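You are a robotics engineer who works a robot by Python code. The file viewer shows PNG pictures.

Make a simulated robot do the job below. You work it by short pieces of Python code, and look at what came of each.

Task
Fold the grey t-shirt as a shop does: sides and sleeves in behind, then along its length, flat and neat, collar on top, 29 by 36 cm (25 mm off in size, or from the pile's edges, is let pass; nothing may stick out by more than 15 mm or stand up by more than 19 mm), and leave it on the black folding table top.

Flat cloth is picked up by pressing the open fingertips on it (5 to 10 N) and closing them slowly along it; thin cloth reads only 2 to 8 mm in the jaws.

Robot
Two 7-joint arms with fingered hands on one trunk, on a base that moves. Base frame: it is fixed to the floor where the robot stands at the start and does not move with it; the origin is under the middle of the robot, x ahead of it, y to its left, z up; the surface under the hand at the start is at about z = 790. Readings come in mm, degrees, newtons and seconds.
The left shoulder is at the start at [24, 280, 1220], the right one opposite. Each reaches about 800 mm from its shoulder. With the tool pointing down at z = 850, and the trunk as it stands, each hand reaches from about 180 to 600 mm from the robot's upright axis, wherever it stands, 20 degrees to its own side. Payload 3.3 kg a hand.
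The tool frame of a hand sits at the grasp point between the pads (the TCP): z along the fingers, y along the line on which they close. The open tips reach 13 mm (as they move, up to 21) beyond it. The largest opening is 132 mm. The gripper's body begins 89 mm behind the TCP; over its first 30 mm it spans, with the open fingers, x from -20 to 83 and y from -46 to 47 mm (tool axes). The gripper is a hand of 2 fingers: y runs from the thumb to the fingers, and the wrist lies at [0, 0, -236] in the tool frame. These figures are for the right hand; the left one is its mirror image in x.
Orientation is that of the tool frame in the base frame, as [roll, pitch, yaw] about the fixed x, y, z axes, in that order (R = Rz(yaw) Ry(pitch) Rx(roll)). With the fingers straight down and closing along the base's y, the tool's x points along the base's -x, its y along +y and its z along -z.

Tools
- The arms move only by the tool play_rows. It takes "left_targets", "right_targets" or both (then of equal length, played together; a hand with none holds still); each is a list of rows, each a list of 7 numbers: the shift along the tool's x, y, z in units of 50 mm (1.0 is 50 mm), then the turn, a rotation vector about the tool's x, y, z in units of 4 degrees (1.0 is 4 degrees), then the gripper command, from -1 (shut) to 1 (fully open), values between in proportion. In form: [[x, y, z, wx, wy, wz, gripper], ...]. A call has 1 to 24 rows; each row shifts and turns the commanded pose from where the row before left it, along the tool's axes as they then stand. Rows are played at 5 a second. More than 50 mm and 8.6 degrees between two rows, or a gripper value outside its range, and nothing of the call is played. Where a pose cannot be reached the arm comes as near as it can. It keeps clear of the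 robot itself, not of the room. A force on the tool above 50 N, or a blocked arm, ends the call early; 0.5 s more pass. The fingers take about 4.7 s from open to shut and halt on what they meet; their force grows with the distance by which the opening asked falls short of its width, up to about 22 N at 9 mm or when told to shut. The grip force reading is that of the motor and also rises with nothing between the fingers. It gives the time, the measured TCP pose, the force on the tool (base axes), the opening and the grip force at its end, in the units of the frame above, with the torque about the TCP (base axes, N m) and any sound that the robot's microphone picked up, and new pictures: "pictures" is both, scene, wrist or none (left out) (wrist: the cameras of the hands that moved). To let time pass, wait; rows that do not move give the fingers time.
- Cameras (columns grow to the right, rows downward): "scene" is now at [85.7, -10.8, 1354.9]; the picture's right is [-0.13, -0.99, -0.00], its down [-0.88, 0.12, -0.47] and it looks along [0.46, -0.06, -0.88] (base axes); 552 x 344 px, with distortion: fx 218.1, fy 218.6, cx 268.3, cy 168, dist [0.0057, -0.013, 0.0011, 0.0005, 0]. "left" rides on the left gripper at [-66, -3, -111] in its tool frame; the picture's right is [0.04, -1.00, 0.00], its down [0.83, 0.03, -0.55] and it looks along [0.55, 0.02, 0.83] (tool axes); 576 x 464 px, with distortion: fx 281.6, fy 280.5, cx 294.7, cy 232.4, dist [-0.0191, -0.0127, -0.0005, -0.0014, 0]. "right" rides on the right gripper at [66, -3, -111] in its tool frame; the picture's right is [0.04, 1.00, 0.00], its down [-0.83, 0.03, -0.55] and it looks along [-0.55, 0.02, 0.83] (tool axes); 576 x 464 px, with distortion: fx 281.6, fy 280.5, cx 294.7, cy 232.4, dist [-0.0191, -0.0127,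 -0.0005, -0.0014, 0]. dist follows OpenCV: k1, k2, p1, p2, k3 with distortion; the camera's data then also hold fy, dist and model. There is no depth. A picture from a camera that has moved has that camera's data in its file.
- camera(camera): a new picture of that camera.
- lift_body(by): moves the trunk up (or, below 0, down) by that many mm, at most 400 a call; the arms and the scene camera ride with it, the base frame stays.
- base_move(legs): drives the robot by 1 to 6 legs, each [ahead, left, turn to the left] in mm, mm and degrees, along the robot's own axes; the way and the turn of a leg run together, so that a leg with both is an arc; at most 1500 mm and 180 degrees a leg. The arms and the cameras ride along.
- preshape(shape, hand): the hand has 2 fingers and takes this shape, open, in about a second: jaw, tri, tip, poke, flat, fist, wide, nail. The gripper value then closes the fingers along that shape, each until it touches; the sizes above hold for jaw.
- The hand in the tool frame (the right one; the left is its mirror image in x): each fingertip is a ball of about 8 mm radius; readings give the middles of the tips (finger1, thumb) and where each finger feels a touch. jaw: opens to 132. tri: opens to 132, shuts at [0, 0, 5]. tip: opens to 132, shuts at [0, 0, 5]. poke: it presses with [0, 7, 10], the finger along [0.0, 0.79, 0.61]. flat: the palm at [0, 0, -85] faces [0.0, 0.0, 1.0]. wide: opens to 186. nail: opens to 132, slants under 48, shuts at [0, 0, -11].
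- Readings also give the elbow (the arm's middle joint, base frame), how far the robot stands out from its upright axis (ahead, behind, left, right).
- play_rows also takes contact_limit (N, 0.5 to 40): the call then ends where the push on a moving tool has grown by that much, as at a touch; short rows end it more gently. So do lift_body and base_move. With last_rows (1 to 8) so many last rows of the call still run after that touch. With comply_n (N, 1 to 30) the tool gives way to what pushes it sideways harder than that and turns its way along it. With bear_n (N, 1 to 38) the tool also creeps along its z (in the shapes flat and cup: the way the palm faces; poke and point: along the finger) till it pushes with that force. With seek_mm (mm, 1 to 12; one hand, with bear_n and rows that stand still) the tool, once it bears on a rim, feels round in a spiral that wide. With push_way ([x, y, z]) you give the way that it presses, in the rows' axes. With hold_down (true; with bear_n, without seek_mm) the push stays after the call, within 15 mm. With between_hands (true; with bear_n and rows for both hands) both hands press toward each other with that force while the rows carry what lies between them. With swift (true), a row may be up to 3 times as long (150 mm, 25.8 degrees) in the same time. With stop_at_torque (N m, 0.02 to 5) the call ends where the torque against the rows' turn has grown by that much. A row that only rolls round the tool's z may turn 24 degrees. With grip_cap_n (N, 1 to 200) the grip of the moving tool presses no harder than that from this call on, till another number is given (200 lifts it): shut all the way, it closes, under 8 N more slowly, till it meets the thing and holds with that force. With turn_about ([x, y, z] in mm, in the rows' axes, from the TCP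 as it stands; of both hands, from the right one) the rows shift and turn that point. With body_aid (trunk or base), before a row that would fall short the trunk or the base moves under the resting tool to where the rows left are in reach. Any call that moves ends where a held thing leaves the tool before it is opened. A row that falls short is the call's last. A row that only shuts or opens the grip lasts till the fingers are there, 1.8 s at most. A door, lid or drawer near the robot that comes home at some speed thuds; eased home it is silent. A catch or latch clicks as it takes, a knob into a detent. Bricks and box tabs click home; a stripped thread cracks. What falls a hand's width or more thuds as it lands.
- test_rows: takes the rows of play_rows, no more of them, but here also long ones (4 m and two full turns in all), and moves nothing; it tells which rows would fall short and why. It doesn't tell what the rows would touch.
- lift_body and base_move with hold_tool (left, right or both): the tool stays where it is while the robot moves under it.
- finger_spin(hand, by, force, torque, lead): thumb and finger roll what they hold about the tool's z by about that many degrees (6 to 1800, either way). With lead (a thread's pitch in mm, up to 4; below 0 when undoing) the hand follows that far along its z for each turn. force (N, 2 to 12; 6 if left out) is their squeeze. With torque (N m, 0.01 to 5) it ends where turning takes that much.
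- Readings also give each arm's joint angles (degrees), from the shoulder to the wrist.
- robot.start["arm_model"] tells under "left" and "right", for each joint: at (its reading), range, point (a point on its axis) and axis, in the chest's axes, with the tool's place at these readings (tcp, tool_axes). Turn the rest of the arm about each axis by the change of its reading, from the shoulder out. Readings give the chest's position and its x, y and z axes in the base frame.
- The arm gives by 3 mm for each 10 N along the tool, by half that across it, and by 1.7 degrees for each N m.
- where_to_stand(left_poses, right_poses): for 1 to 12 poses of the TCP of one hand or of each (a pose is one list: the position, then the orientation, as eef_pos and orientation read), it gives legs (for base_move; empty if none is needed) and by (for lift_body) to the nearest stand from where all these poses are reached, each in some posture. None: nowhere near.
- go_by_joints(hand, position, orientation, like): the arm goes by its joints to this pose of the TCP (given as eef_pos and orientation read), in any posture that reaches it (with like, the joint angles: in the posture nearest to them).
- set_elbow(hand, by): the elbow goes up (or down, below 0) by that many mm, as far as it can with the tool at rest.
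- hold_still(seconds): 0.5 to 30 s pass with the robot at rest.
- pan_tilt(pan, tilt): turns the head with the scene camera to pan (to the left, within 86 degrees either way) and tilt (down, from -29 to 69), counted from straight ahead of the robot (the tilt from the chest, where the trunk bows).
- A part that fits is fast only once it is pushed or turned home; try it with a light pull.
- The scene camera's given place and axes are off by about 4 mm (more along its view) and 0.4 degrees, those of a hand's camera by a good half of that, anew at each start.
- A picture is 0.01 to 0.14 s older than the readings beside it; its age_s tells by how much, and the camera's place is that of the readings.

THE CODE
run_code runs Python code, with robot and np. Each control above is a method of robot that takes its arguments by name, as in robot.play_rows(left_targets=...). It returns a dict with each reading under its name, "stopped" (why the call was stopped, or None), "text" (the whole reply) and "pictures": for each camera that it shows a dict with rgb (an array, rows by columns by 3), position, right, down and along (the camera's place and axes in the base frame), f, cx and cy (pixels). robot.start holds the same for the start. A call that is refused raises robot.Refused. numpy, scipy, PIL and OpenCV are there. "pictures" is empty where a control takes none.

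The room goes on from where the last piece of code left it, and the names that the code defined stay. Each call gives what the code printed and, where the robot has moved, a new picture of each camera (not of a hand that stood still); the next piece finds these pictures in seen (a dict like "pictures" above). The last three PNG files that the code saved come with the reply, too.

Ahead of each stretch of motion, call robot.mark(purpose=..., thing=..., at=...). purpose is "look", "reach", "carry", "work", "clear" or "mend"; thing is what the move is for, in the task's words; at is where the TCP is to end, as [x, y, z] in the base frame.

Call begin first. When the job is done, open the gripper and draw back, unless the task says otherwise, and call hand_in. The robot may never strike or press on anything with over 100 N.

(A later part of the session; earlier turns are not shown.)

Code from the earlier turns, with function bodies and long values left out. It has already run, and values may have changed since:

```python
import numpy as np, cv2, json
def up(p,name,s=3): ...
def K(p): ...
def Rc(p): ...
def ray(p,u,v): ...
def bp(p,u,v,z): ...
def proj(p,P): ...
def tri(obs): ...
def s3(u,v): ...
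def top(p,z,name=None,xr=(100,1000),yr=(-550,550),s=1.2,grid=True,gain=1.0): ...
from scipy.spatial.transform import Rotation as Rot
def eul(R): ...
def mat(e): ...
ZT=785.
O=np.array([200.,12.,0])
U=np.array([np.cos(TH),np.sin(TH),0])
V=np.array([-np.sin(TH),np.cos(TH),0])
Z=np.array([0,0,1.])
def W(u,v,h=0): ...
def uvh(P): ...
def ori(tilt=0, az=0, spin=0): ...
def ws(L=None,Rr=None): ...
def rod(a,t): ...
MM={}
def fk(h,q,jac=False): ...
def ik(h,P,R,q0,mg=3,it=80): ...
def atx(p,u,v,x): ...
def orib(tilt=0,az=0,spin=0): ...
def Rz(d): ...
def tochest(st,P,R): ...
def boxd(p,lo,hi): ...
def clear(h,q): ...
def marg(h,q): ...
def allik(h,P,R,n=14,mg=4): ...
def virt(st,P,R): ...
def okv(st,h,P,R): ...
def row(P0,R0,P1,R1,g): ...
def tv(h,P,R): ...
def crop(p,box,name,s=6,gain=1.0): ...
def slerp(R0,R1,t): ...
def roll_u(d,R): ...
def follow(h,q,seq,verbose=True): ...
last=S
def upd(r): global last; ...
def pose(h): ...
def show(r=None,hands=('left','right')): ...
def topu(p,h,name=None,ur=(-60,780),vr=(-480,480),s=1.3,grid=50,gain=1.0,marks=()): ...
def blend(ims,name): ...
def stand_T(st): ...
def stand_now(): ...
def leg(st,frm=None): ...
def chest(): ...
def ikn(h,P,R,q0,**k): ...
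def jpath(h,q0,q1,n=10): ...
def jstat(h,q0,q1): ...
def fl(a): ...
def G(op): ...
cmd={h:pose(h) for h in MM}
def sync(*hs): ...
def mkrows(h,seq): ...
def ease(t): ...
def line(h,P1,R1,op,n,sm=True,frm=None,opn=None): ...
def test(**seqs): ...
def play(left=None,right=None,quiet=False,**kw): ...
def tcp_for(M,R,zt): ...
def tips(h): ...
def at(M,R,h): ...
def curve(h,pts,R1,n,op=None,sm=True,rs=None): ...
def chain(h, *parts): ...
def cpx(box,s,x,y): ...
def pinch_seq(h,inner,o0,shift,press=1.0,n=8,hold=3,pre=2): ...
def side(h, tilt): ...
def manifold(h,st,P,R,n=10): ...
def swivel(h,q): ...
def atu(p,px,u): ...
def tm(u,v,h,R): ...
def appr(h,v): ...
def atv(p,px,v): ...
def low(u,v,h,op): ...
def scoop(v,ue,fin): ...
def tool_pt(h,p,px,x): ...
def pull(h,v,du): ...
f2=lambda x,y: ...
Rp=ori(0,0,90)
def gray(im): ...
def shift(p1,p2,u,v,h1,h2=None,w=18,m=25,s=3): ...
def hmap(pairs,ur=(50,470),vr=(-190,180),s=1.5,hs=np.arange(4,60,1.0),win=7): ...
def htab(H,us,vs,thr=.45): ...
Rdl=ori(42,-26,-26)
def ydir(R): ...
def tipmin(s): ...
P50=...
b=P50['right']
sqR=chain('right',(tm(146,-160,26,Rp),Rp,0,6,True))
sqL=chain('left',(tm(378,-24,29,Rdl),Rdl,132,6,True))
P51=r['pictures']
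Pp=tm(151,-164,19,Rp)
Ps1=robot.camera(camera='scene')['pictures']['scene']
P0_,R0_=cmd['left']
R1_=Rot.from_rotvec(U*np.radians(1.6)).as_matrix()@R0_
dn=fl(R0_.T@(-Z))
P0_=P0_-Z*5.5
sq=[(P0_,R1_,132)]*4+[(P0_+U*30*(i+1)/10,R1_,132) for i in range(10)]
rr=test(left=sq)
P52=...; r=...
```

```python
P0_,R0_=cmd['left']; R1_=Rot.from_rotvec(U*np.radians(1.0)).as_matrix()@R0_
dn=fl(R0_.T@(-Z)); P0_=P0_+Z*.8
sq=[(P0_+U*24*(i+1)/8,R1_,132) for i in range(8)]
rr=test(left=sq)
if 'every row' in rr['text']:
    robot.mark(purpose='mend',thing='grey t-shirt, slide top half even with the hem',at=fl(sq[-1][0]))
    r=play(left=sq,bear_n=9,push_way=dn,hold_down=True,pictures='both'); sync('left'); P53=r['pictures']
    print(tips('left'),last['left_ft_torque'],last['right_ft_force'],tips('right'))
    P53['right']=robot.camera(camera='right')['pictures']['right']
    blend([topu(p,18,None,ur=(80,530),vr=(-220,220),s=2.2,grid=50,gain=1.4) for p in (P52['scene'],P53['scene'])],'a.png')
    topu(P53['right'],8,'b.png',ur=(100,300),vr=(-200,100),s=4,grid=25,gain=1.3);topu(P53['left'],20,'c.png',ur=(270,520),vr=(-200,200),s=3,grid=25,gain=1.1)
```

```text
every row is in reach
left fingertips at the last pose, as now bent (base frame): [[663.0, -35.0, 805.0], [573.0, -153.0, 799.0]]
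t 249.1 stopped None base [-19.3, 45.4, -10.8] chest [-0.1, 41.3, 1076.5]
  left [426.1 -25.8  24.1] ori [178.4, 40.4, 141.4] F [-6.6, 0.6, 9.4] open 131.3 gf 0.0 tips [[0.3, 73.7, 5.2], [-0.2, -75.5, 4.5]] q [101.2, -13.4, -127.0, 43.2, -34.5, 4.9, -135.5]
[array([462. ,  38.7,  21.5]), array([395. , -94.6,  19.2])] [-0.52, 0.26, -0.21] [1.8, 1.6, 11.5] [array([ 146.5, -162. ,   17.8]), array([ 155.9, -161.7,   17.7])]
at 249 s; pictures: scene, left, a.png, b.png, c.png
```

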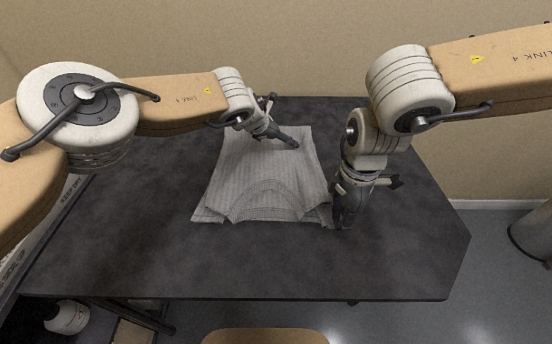

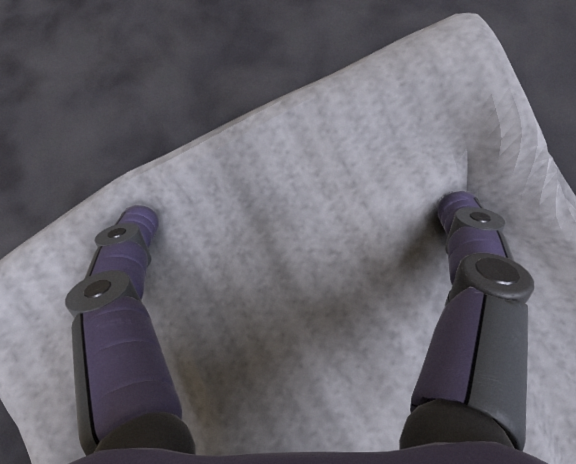

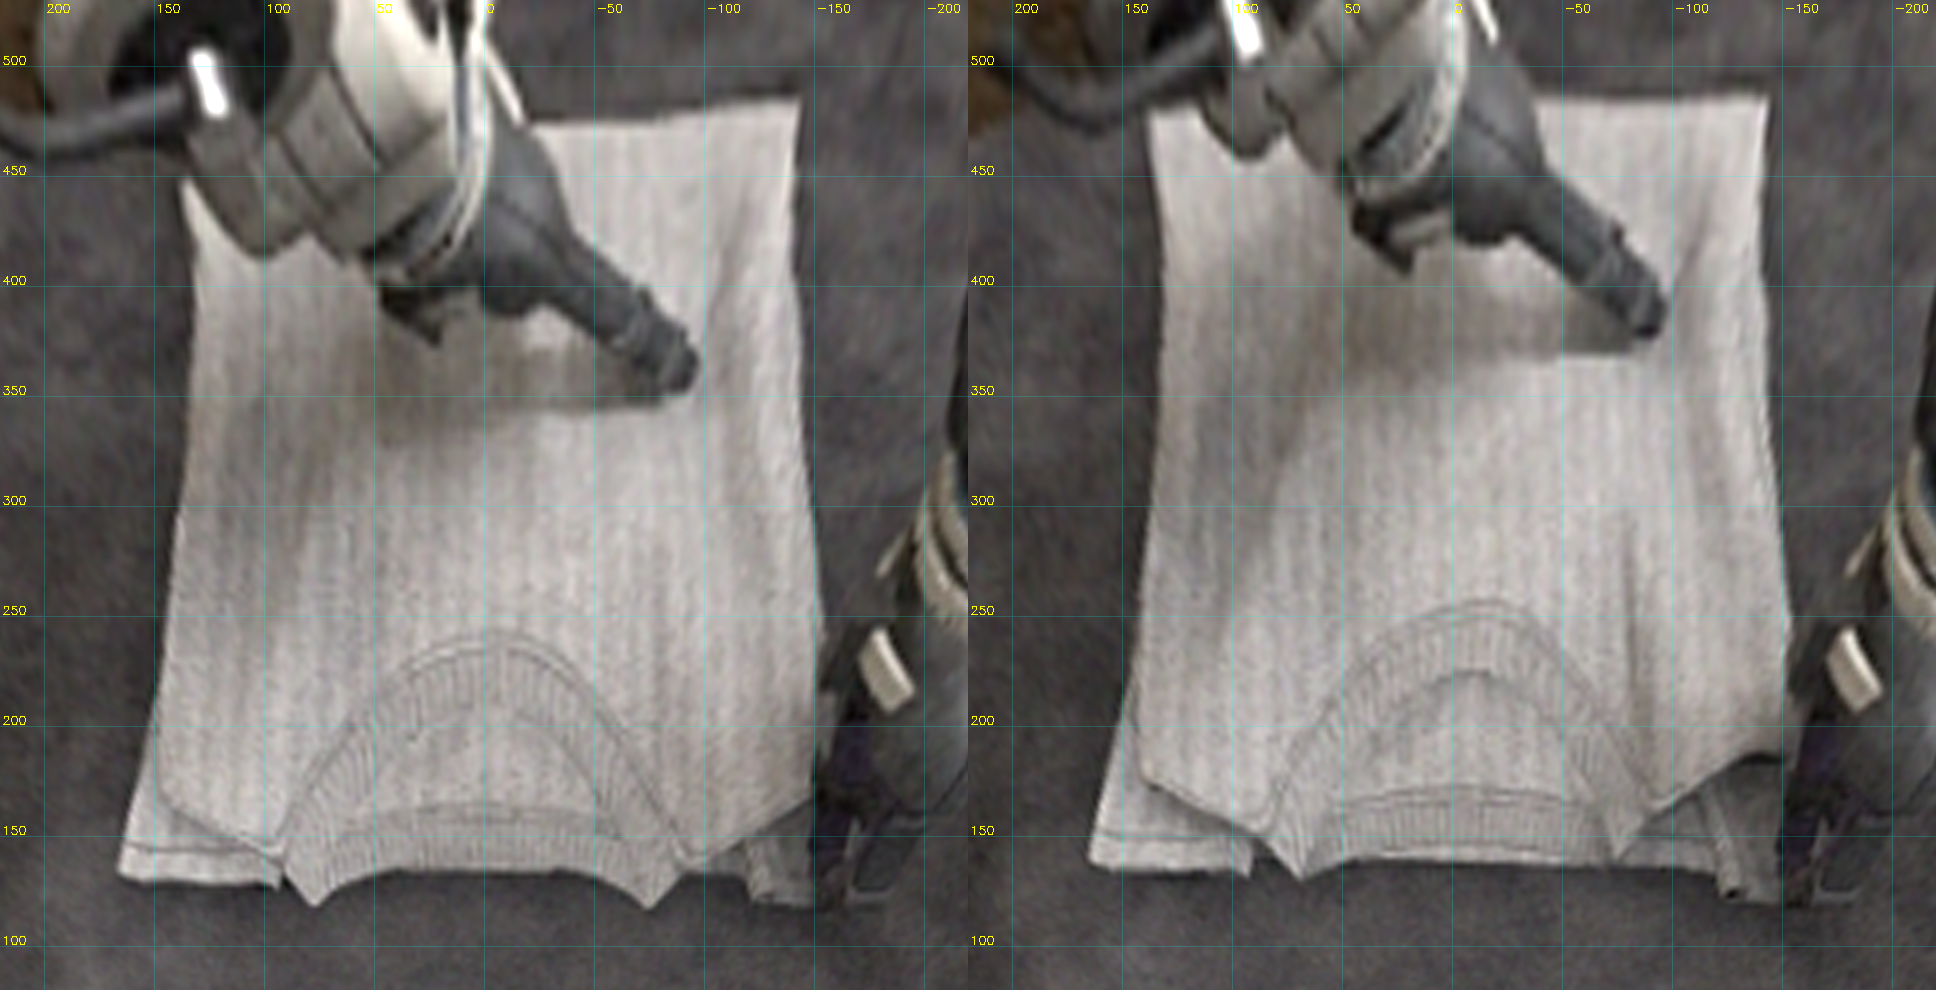

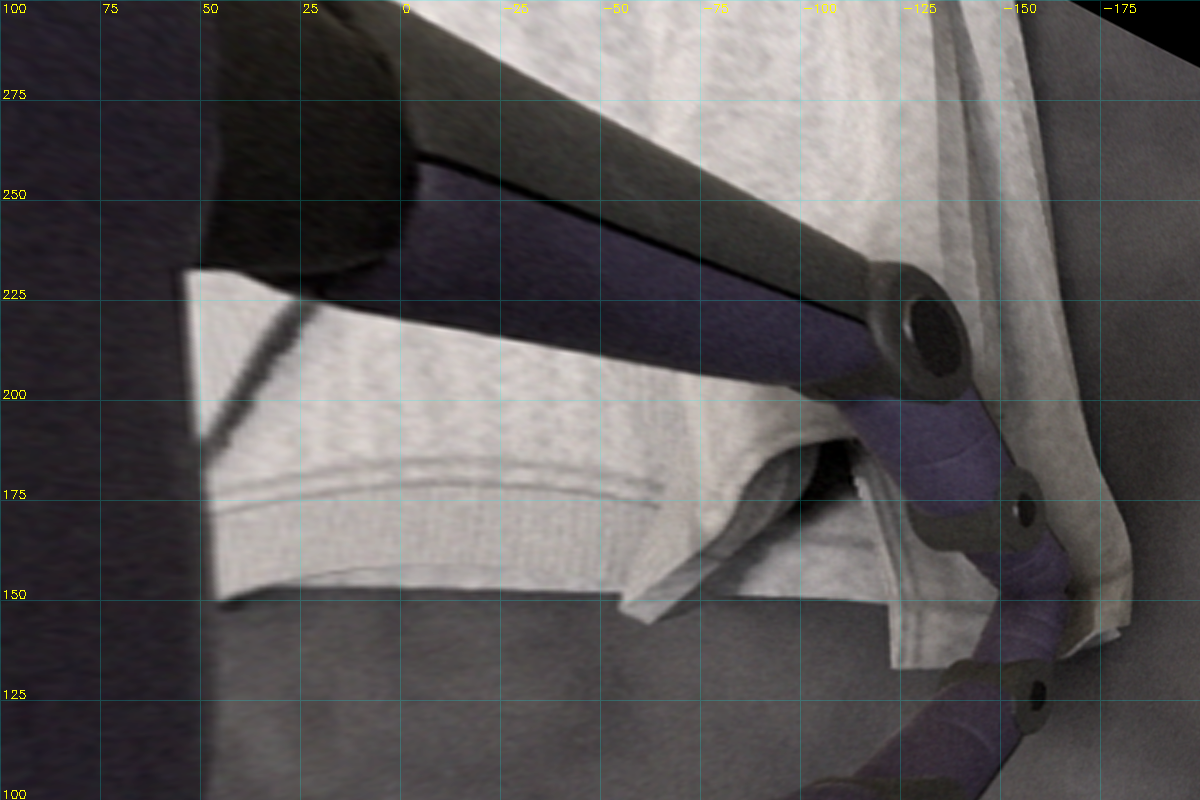

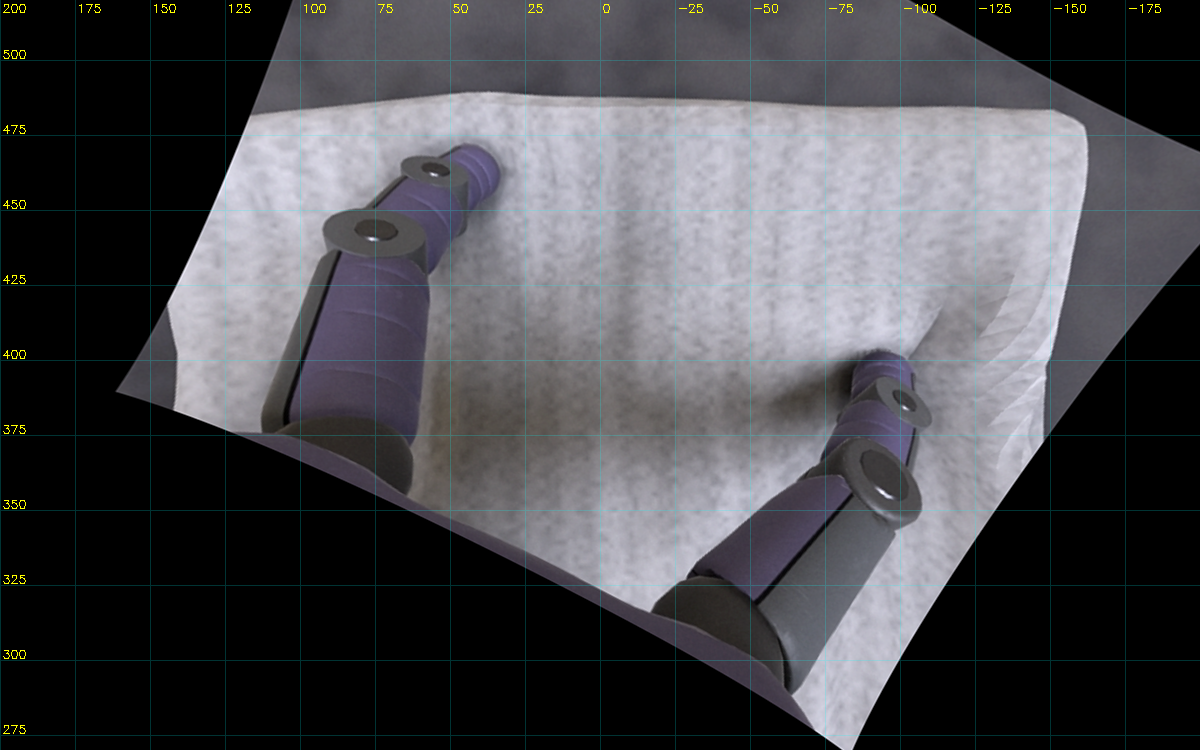

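```python
def fing(h,k,u,v,hh,R,op):  # pose from the centre of one fingertip (k=+1: finger1, -1: thumb)
    return (W(u,v,hh)-k*(op/2+8)*R[:,1]-5*R[:,2],R,op)
def rollu(d,R): return Rot.from_rotvec(U*np.radians(d)).as_matrix()@R
Rs=rollu(18,ori(20,0,90)); print(uvh(O+ZT*Z+Rs[:,1]*43))
PR,RR=cmd['right'];PL,RL=cmd['left']
E0=fing('right',1,122,-100,42,Rs,70)
sqR=curve('right',[PR+Z*38,E0[0]+Z*8-V*25,E0[0]],Rs,16,op=70,rs=lambda s:float(np.clip((s-.15)/.85,0,1)))
sqR=[(p,R,70*np.clip((i-2)/13,0,1)) for i,(p,R,o) in enumerate(sqR)]
sqL=curve('left',[PL+Z*20-U*3,tm(398,-9,46,Rdl)],Rdl,10,op=132);sqL+=[sqL[-1]]*6
print(tipmin(sqR),tipmin(sqL))
rr=test(left=sqL+[sqL[-1]]*2,right=sqR+[fing('right',1,165,-98,18,Rs,70),fing('right',1,167,-12,17,Rs,70)])
if 'every row' in rr['text']:
    robot.mark(purpose='mend',thing='grey t-shirt, hem middle',at=fl(sqR[-1][0]))
    r=play(left=sqL,right=sqR,pictures='both'); P54=r['pictures']
    for h in MM: print(h,tips(h),last[h+'_ft_torque'])
    up(P54['scene'],'a.png',2);up(P54['right'],'b.png',2);topu(P54['left'],20,'c.png',ur=(270,520),vr=(-200,200),s=3,grid=25,gain=1.1)
```

```text
[-40.4   4.5 -14. ]
[20, 25, 31, 37, 43, 49, 54, 57, 58, 58, 57, 54, 51, 48, 45, 42] [22, 28, 34, 39, 43, 45, 46, 46, 46, 46, 46, 46, 46, 46, 46, 46]
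every row is in reach
left fingertips at the last pose, as now bent (base frame): [[635.0, -11.0, 829.0], [547.0, -131.0, 825.0]]
right fingertips at the last pose, as now bent (base frame): [[396.0, -45.0, 811.0], [404.0, -47.0, 814.0]]
t 252.9 stopped None base [-19.3, 45.4, -10.8] chest [1.8, 40.5, 1078.0]
  left [396.5  -6.4  45.6] ori [178.4, 42.3, 142.6] F [-0.9, 0.8, -0.1] open 131.5 gf 0.1 tips [[0.3, 73.7, 5.2], [0.3, -73.9, 5.0]] q [106.7, -2.5, -119.5, 67.3, -38.6, -9.7, -131.4]
  right [ 160.6 -107.4   55.3] ori [-160.2, 17.8, -101.0] F [0.0, -0.5, 0.0] open 69.4 gf 0.1 tips [[0.2, 42.8, 4.6], [0.3, -43.0, 6.0]] q [117.8, 24.2, -107.5, 130.1, -59.4, -12.3, 18.1]
left [array([431.1,  58.8,  43.1]), array([367.6, -74.5,  40.2])] [-0.11, -0.12, 0.0]
right [array([ 121.9, -101.7,   37.3]), array([ 203.1, -110.5,   63.7])] [0.07, 0.01, 0.03]
at 253 s; pictures: scene, right, left, a.png, b.png, c.png
```

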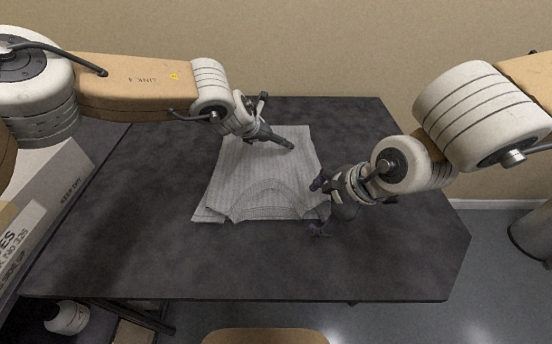

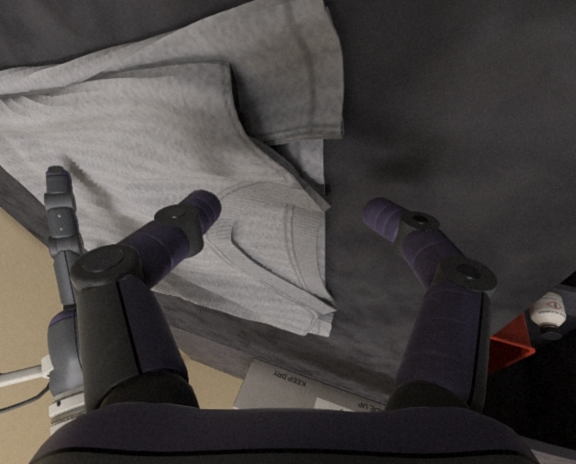

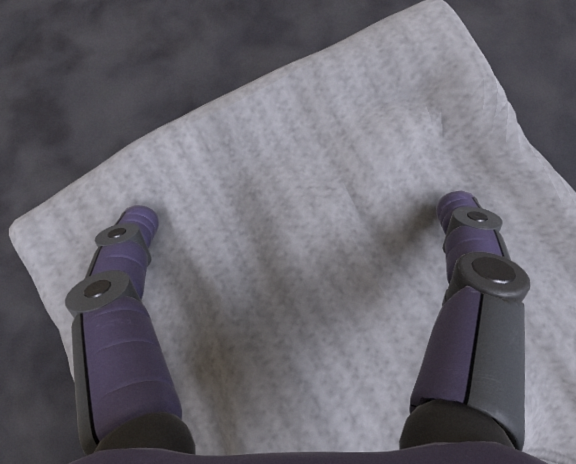

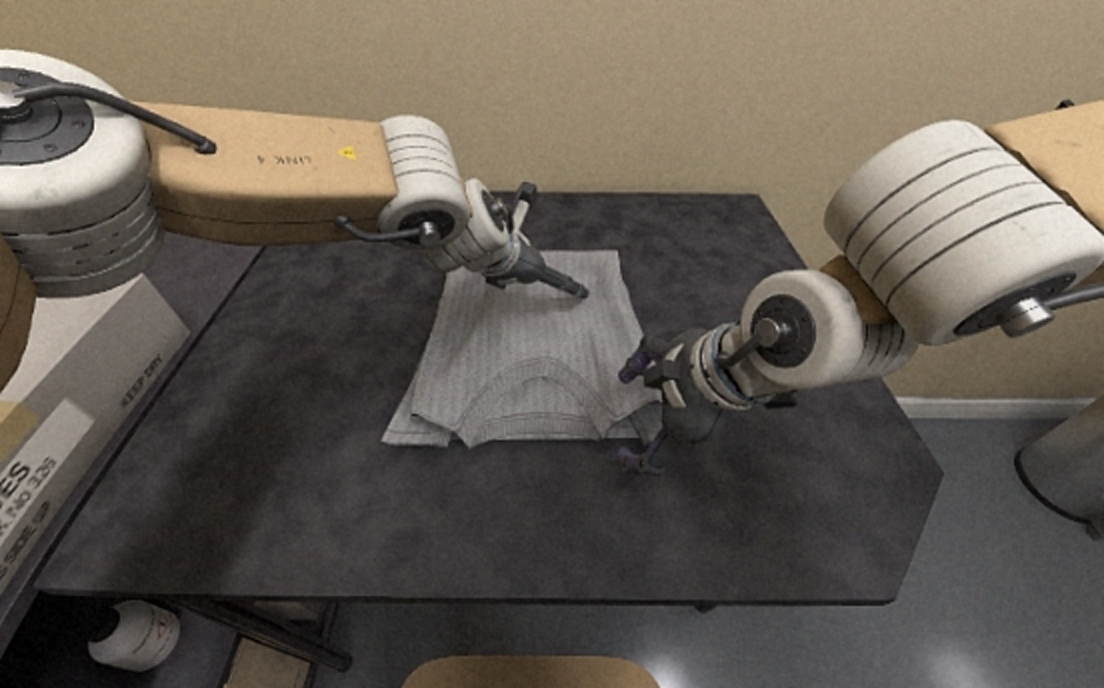

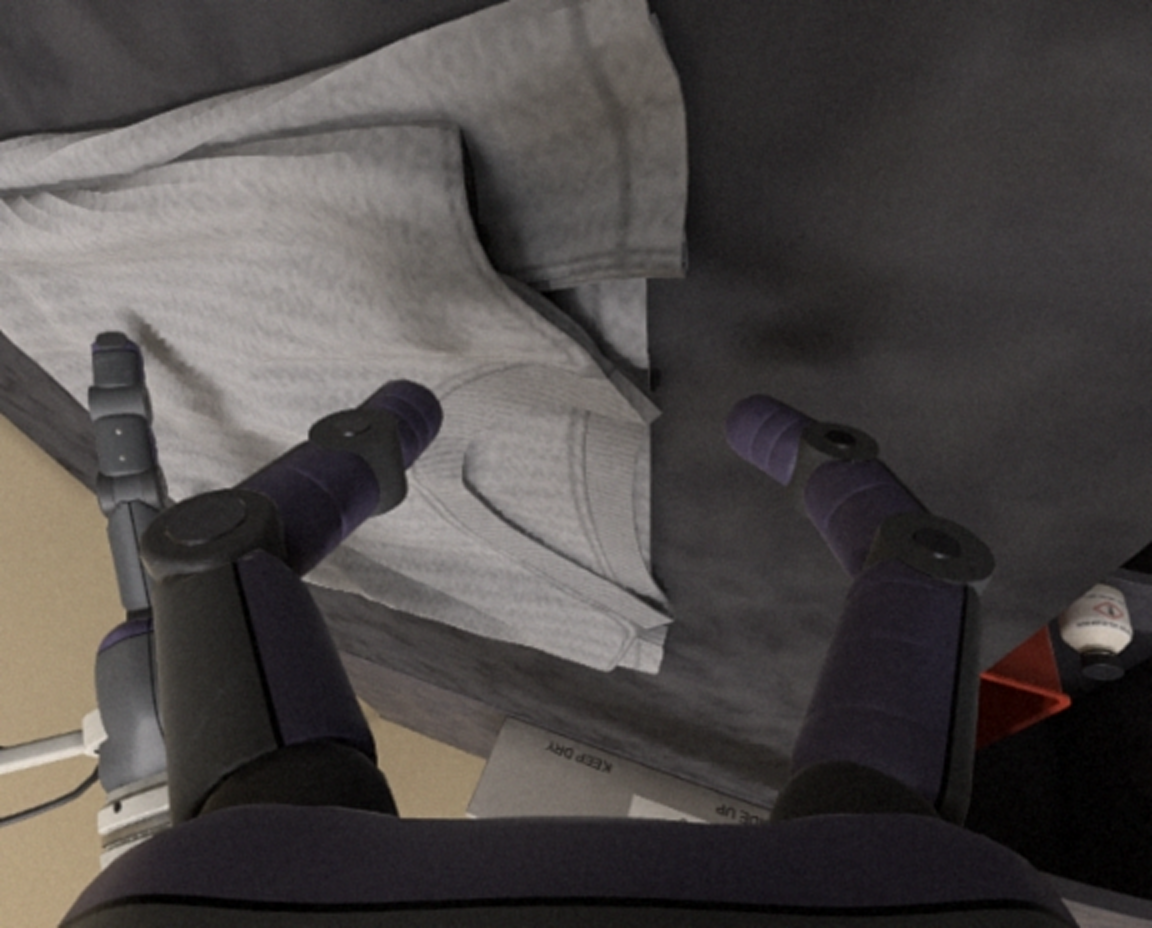

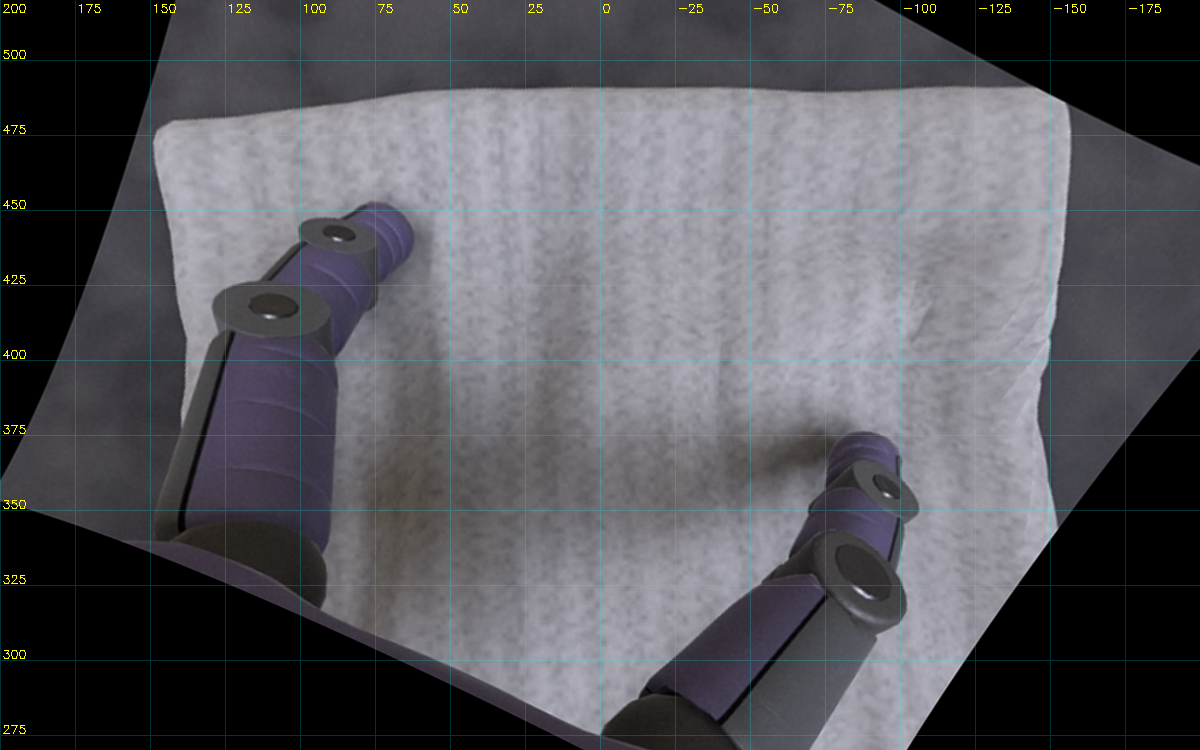

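```python
sync()
b=P54['right']
print([uvh(bp(b,*f2(*q),793)) for q in ((647,285),(650,385),(651,500),(652,580),(634,490))])
pts=[fing('right',1,*x,Rs,70)[0] for x in ((146,-101,23),(162,-95,18.2),(165,-70,17.5),(165,-30,17.5),(165,12,17.5))]
sqR=curve('right',pts,Rs,22,op=70)
rr=test(right=sqR)
if 'every row' in rr['text']:
    robot.mark(purpose='mend',thing='grey t-shirt, hem middle',at=fl(sqR[-1][0]))
    r=play(right=sqR,pictures='both',contact_limit=5); P55=r['pictures']
    print(tips('right'),last['right_ft_torque'])
    up(P55['scene'],'a.png',2);up(P55['right'],'b.png',2)
```

```text
[array([ 161. , -118.1,    8. ]), array([159.6, -82.8,   8. ]), array([158.1, -22.4,   8. ]), array([156.3,  42.4,   8. ]), array([165.1, -26.3,   8. ])]
every row is in reach
right fingertips at the last pose, as now bent (base frame): [[365.0, -8.0, 803.0], [443.0, -33.0, 831.0]]
t 260.2 stopped None base [-19.3, 45.4, -10.8] chest [2.2, 41.0, 1076.9]
  right [205.2   5.1  36.4] ori [-159.8, 17.8, -100.9] F [-0.2, -0.5, -0.2] open 69.6 gf 0.0 tips [[0.2, 42.8, 4.6], [0.3, -43.0, 6.0]] q [112.7, 2.2, -107.3, 103.0, -57.1, -9.4, 14.6]
[array([166.7,  10.7,  18.2]), array([247.7,   2. ,  45.1])] [0.07, -0.05, 0.02]
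at 260 s; pictures: scene, right, a.png, b.png
```

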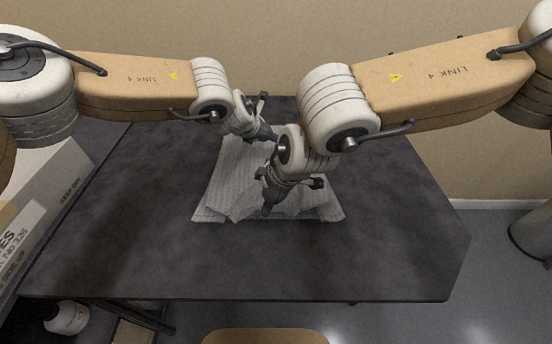

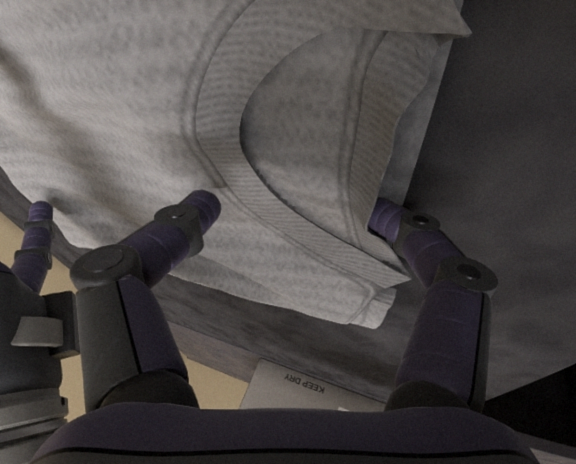

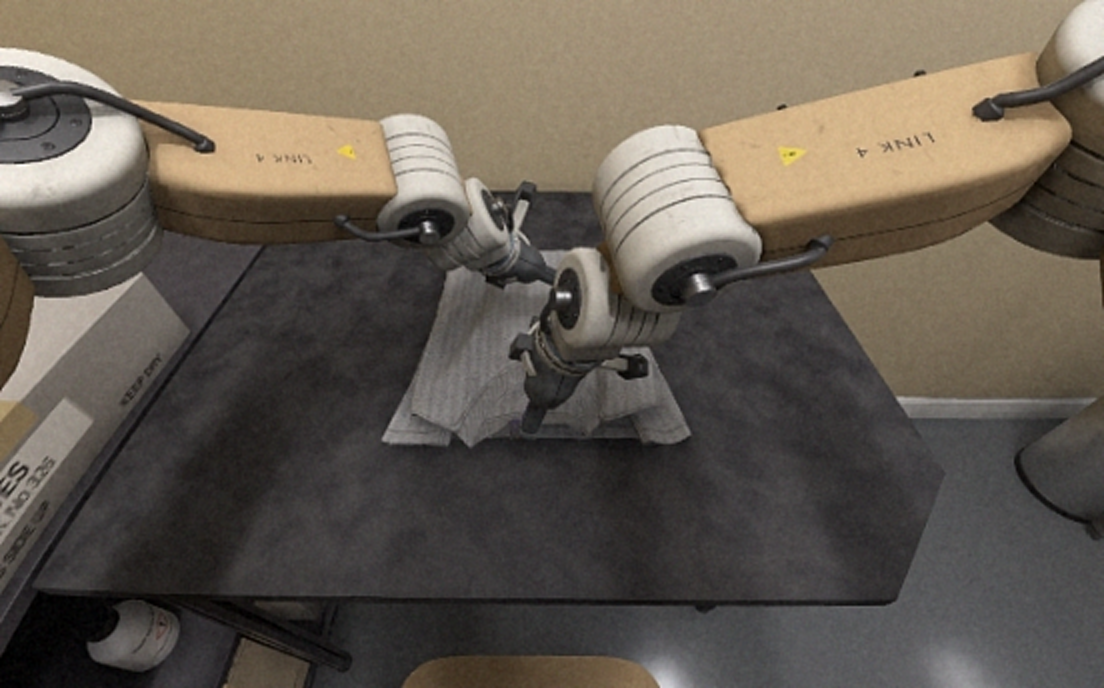

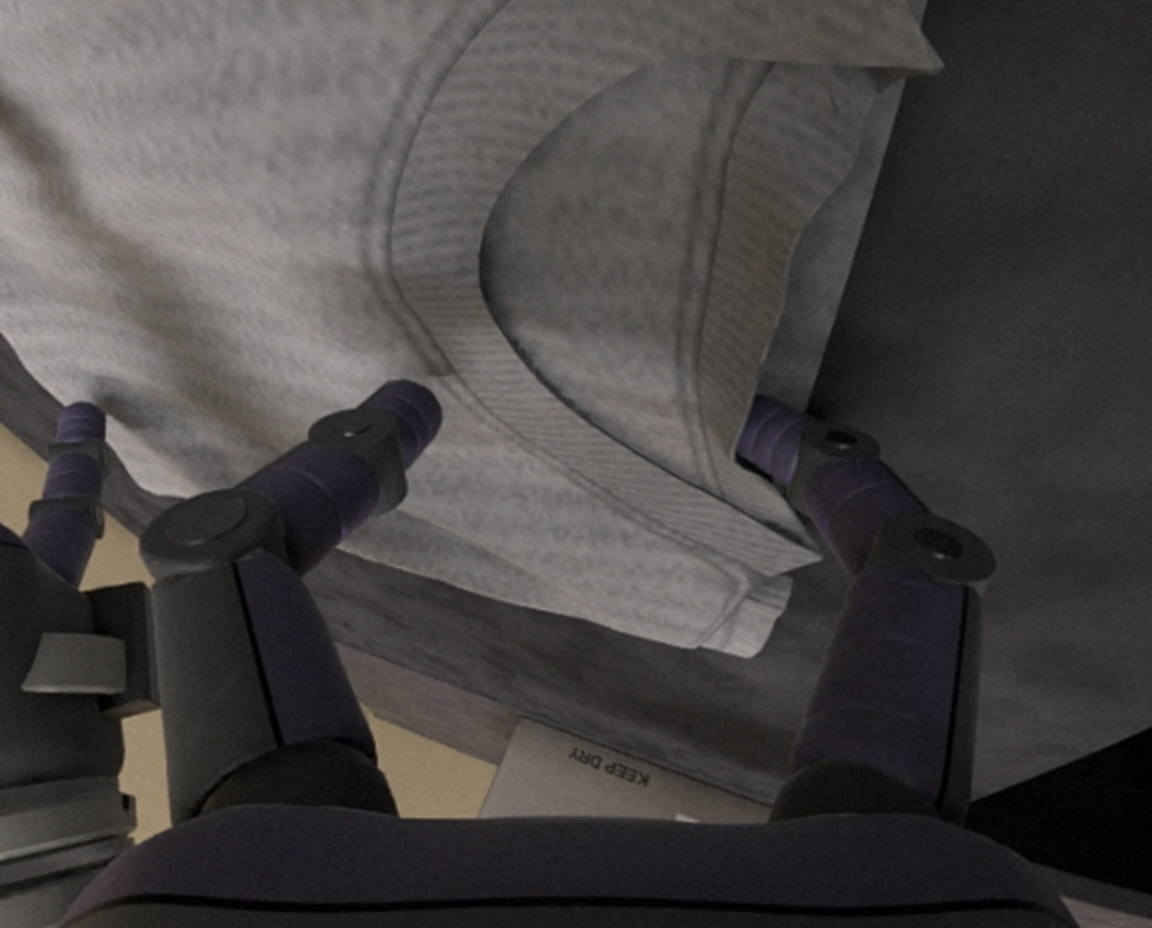

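```python
PR,RR=cmd['right']
robot.mark(purpose='mend',thing='grey t-shirt, hold the hem middle',at=fl(PR-Z*2))
r=play(right=[(PR-Z*1.5+U*1,RR,70)]*5,bear_n=12,push_way=fl(RR.T@(-Z)),hold_down=True); sync('right'); print(tips('right'))
Ps1=robot.camera(camera='scene')['pictures']['scene']; Pr1=robot.camera(camera='right')['pictures']['right']
Ra=rollu(-0.3,Rdl); Pa=tm(406,-7,23.5,Ra)
sq=line('left',Pa,Ra,132,5)+[(Pa,Ra,132)]*3+[(Pa+U*22*(i+1)/8,Ra,132) for i in range(8)]
rr=test(left=sq)
if 'every row' in rr['text']:
    robot.mark(purpose='mend',thing='grey t-shirt, slide top half even with the hem',at=fl(sq[-1][0]))
    r=play(left=sq[:5]); 
    r=play(left=sq[5:],bear_n=8,push_way=fl(Ra.T@(-Z)),hold_down=True,pictures='both'); sync('left'); P56=r['pictures']
    print(tips('left'),last['left_ft_torque'],last['right_ft_force'],tips('right'))
    P56['right']=robot.camera(camera='right')['pictures']['right']
    blend([topu(p,18,None,ur=(80,530),vr=(-220,220),s=2.2,grid=50,gain=1.4) for p in (Ps1,P56['scene'])],'a.png')
    up(P56['right'],'b.png',2);topu(P56['left'],20,'c.png',ur=(270,520),vr=(-200,200),s=3,grid=25,gain=1.1)
```

```text
t 261.7 stopped None base [-19.3, 45.4, -10.8] chest [1.1, 41.1, 1077.1]
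  right [204.6   5.7  32.5] ori [-160.5, 18.1, -101.0] F [-1.6, -0.6, 13.7] open 67.2 gf 0.0 tips [[-0.4, 40.1, 5.2], [0.3, -43.0, 6.0]] q [111.8, 2.4, -107.5, 102.3, -56.5, -9.1, 13.7]
  ! left_mean force [-1.2, 0.73, 0.0]
  ! right_mean force [-2.02, -0.23, 11.53]
  ! right_touch [[4.5, 41.0, 14.3], None]
[array([168.6,  11.8,  15.2]), array([247.1,   2.6,  40.7])]
every row is in reach
left fingertips at the last pose, as now bent (base frame): [[664.0, -16.0, 808.0], [575.0, -135.0, 808.0]]
t 263.2 stopped None base [-19.3, 45.4, -10.8] chest [1.4, 41.0, 1077.0]
  left [402.6  -5.4  27.2] ori [-180.0, 42.1, 143.2] F [-1.7, 0.9, 0.9] open 131.5 gf 0.1 tips [[0.3, 73.7, 5.2], [0.3, -73.9, 5.0]] q [103.9, -2.6, -120.6, 63.9, -35.7, -8.2, -133.7]
  ! right_touch [[5.8, 43.6, 13.8], None]
t 265.9 stopped None base [-19.3, 45.4, -10.8] chest [0.3, 41.3, 1077.1]
  left [423.8  -5.   23.7] ori [179.9, 42.2, 143.1] F [-5.3, 2.1, 8.0] open 131.5 gf 0.1 tips [[0.3, 73.7, 5.2], [-0.5, -74.8, 5.3]] q [101.5, -5.7, -122.2, 53.7, -33.8, -2.9, -137.1]
  ! right_touch [[5.4, 43.8, 13.7], None]
[array([459. ,  59.9,  19.7]), array([394.6, -73.9,  20. ])] [-0.04, -0.13, 0.04] [2.0, -2.4, 12.4] [array([169. ,  10.9,  15.1]), array([248.8,   2.4,  41.9])]
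at 266 s; pictures: scene, left, a.png, b.png, c.png
```

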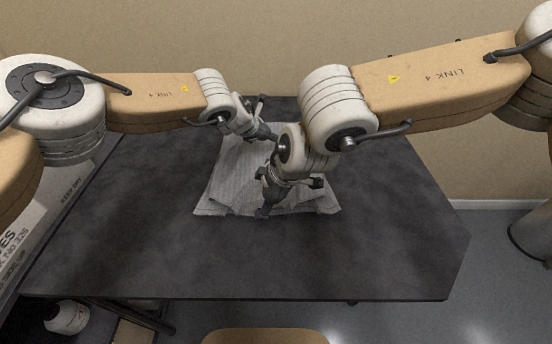

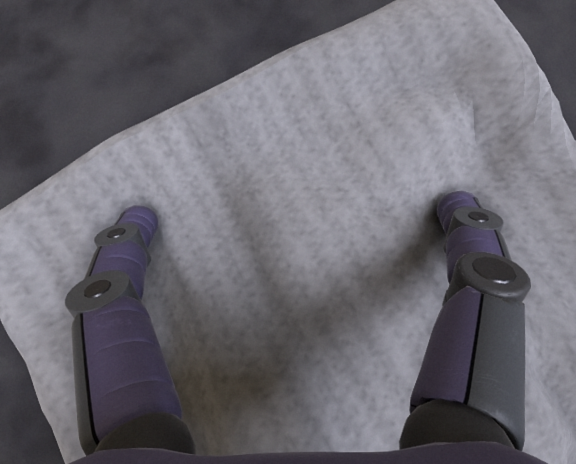

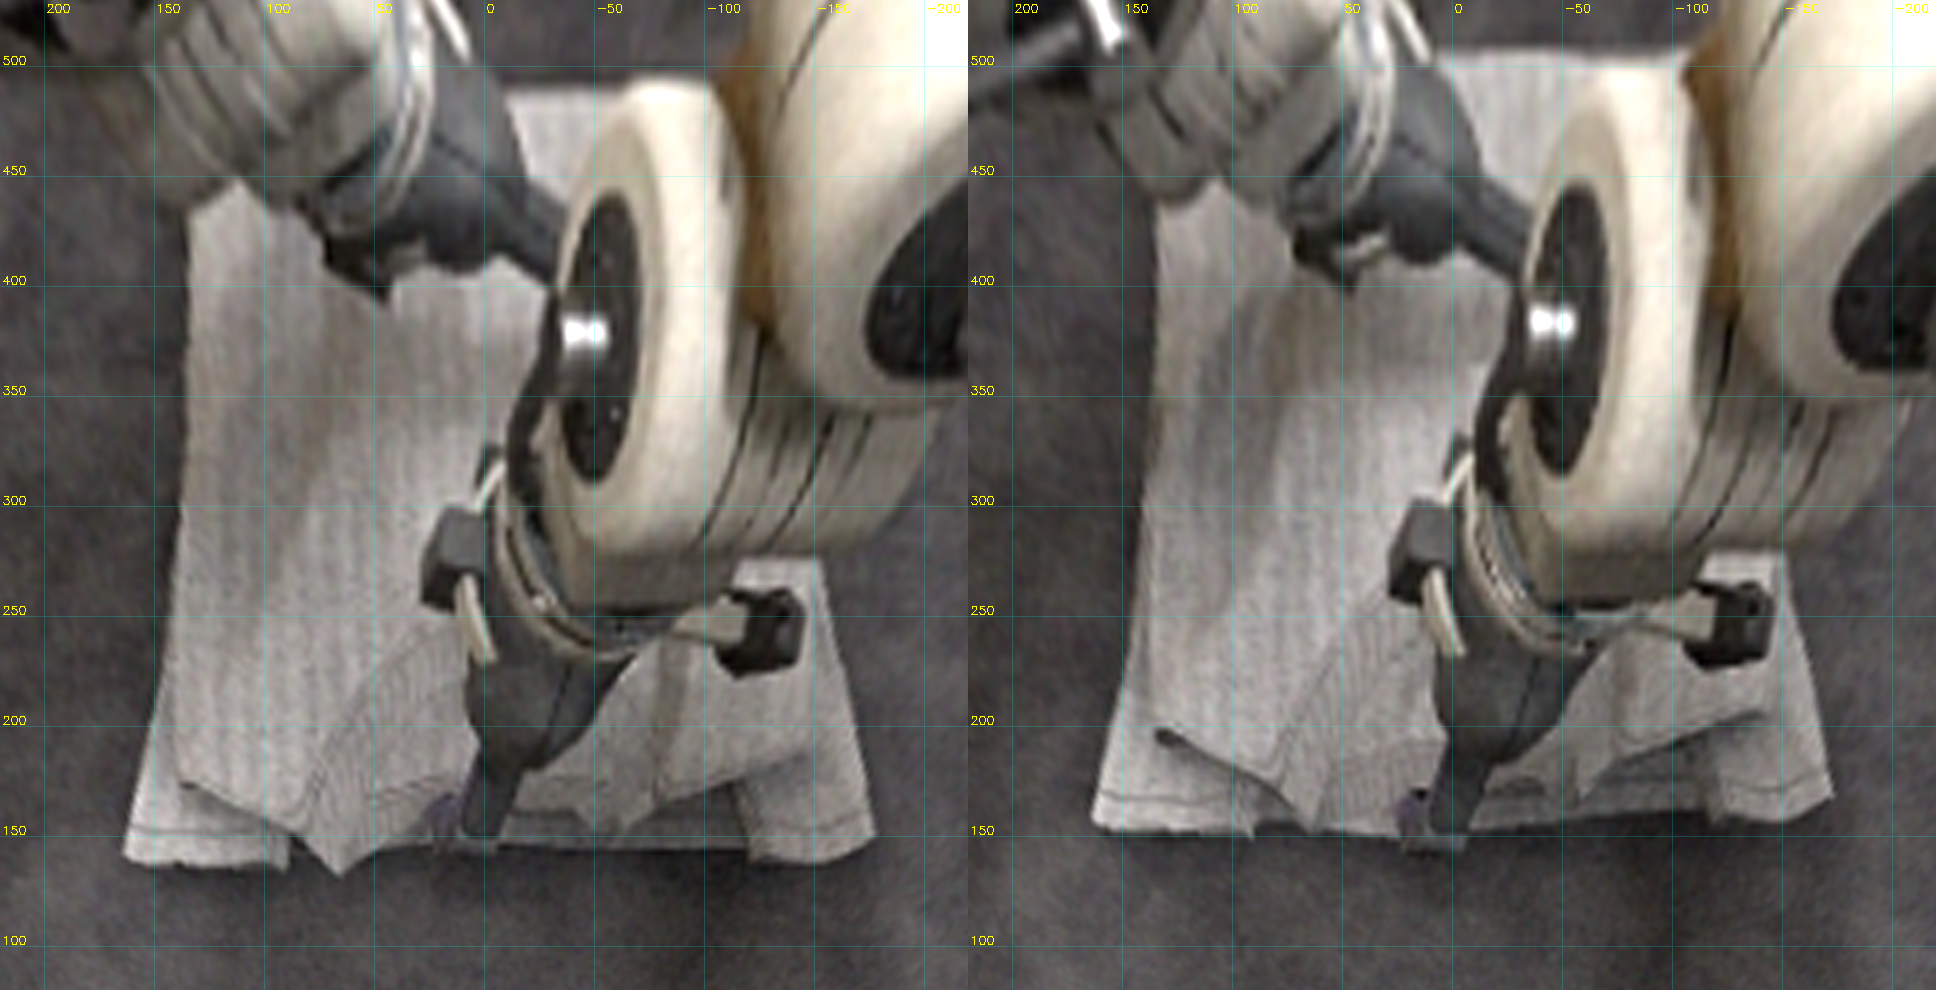

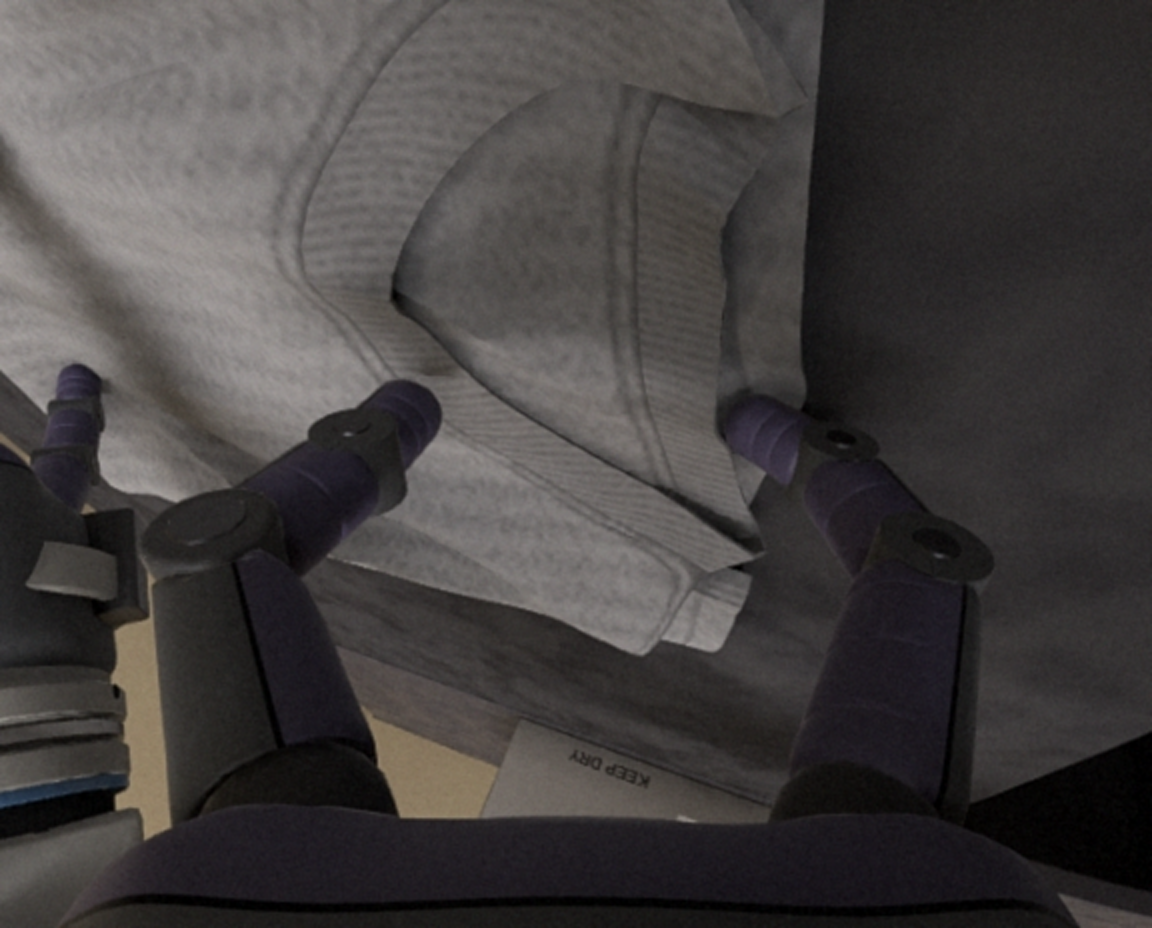

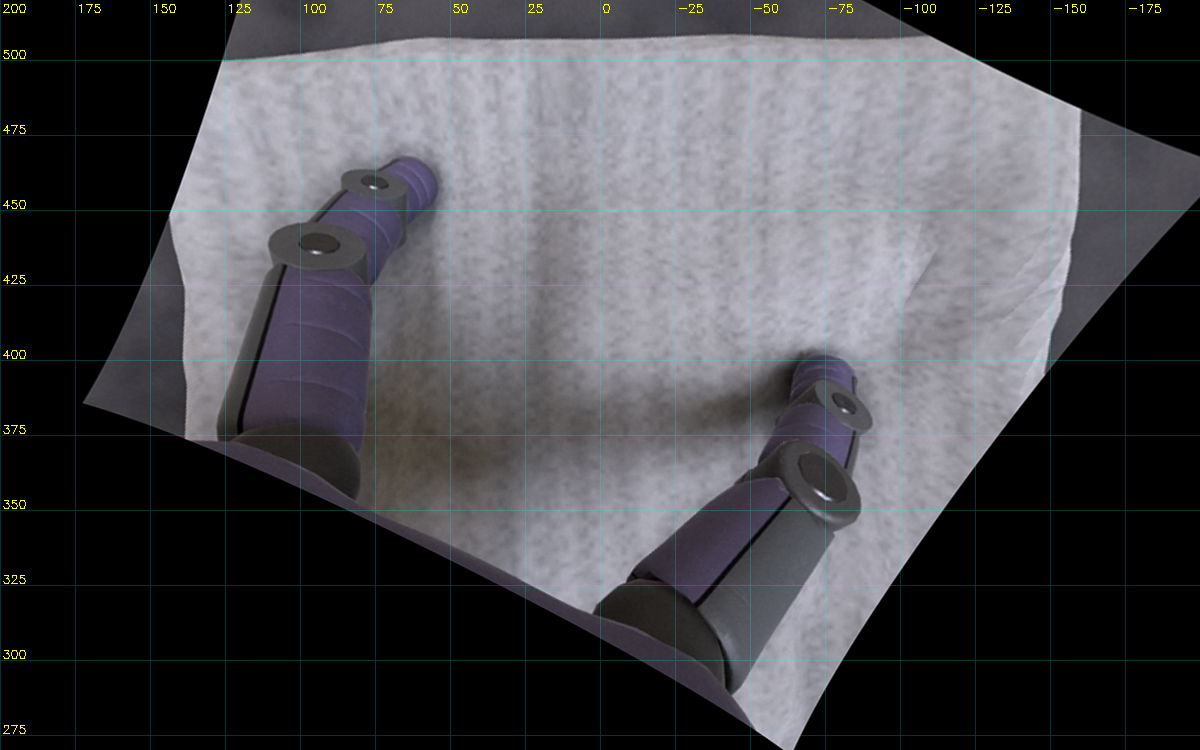

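```python
P0_,R0_=cmd['left']
sq=[(P0_+U*15*(i+1)/6,R0_,132) for i in range(6)]
rr=test(left=sq)
if 'every row' in rr['text']:
    robot.mark(purpose='mend',thing='grey t-shirt, slide top half even with the hem',at=fl(sq[-1][0]))
    r=play(left=sq,bear_n=8,push_way=fl(R0_.T@(-Z)),hold_down=True,pictures='both'); sync('left'); P57=r['pictures']
    print(tips('left'),last['left_ft_torque'],last['right_ft_force'],tips('right'))
    P57['right']=robot.camera(camera='right')['pictures']['right']
    blend([topu(p,18,None,ur=(80,530),vr=(-220,220),s=2.2,grid=50,gain=1.4) for p in (P56['scene'],P57['scene'])],'a.png')
    up(P57['right'],'b.png',2);topu(P57['left'],20,'c.png',ur=(290,540),vr=(-200,200),s=3,grid=25,gain=1.1)
```

```text
every row is in reach
left fingertips at the last pose, as now bent (base frame): [[678.0, -19.0, 801.0], [590.0, -137.0, 802.0]]
t 268.4 stopped None base [-19.3, 45.4, -10.8] chest [0.4, 41.1, 1077.1]
  left [439.7  -5.2  23.7] ori [179.9, 42.2, 143.1] F [-6.2, 2.2, 8.8] open 131.3 gf 0.1 tips [[-0.2, 74.2, 6.1], [-0.3, -74.8, 3.6]] q [99.7, -8.8, -123.6, 44.6, -33.0, 2.2, -139.4]
  ! right_touch [[5.5, 44.6, 13.5], None]
[array([476. ,  59.6,  19.4]), array([409.4, -73.7,  21.1])] [-0.02, -0.1, 0.02] [3.3, -2.0, 11.8] [array([168.2,  11.4,  15.6]), array([249.4,   2.2,  42.1])]
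at 269 s; pictures: scene, left, a.png, b.png, c.png
```

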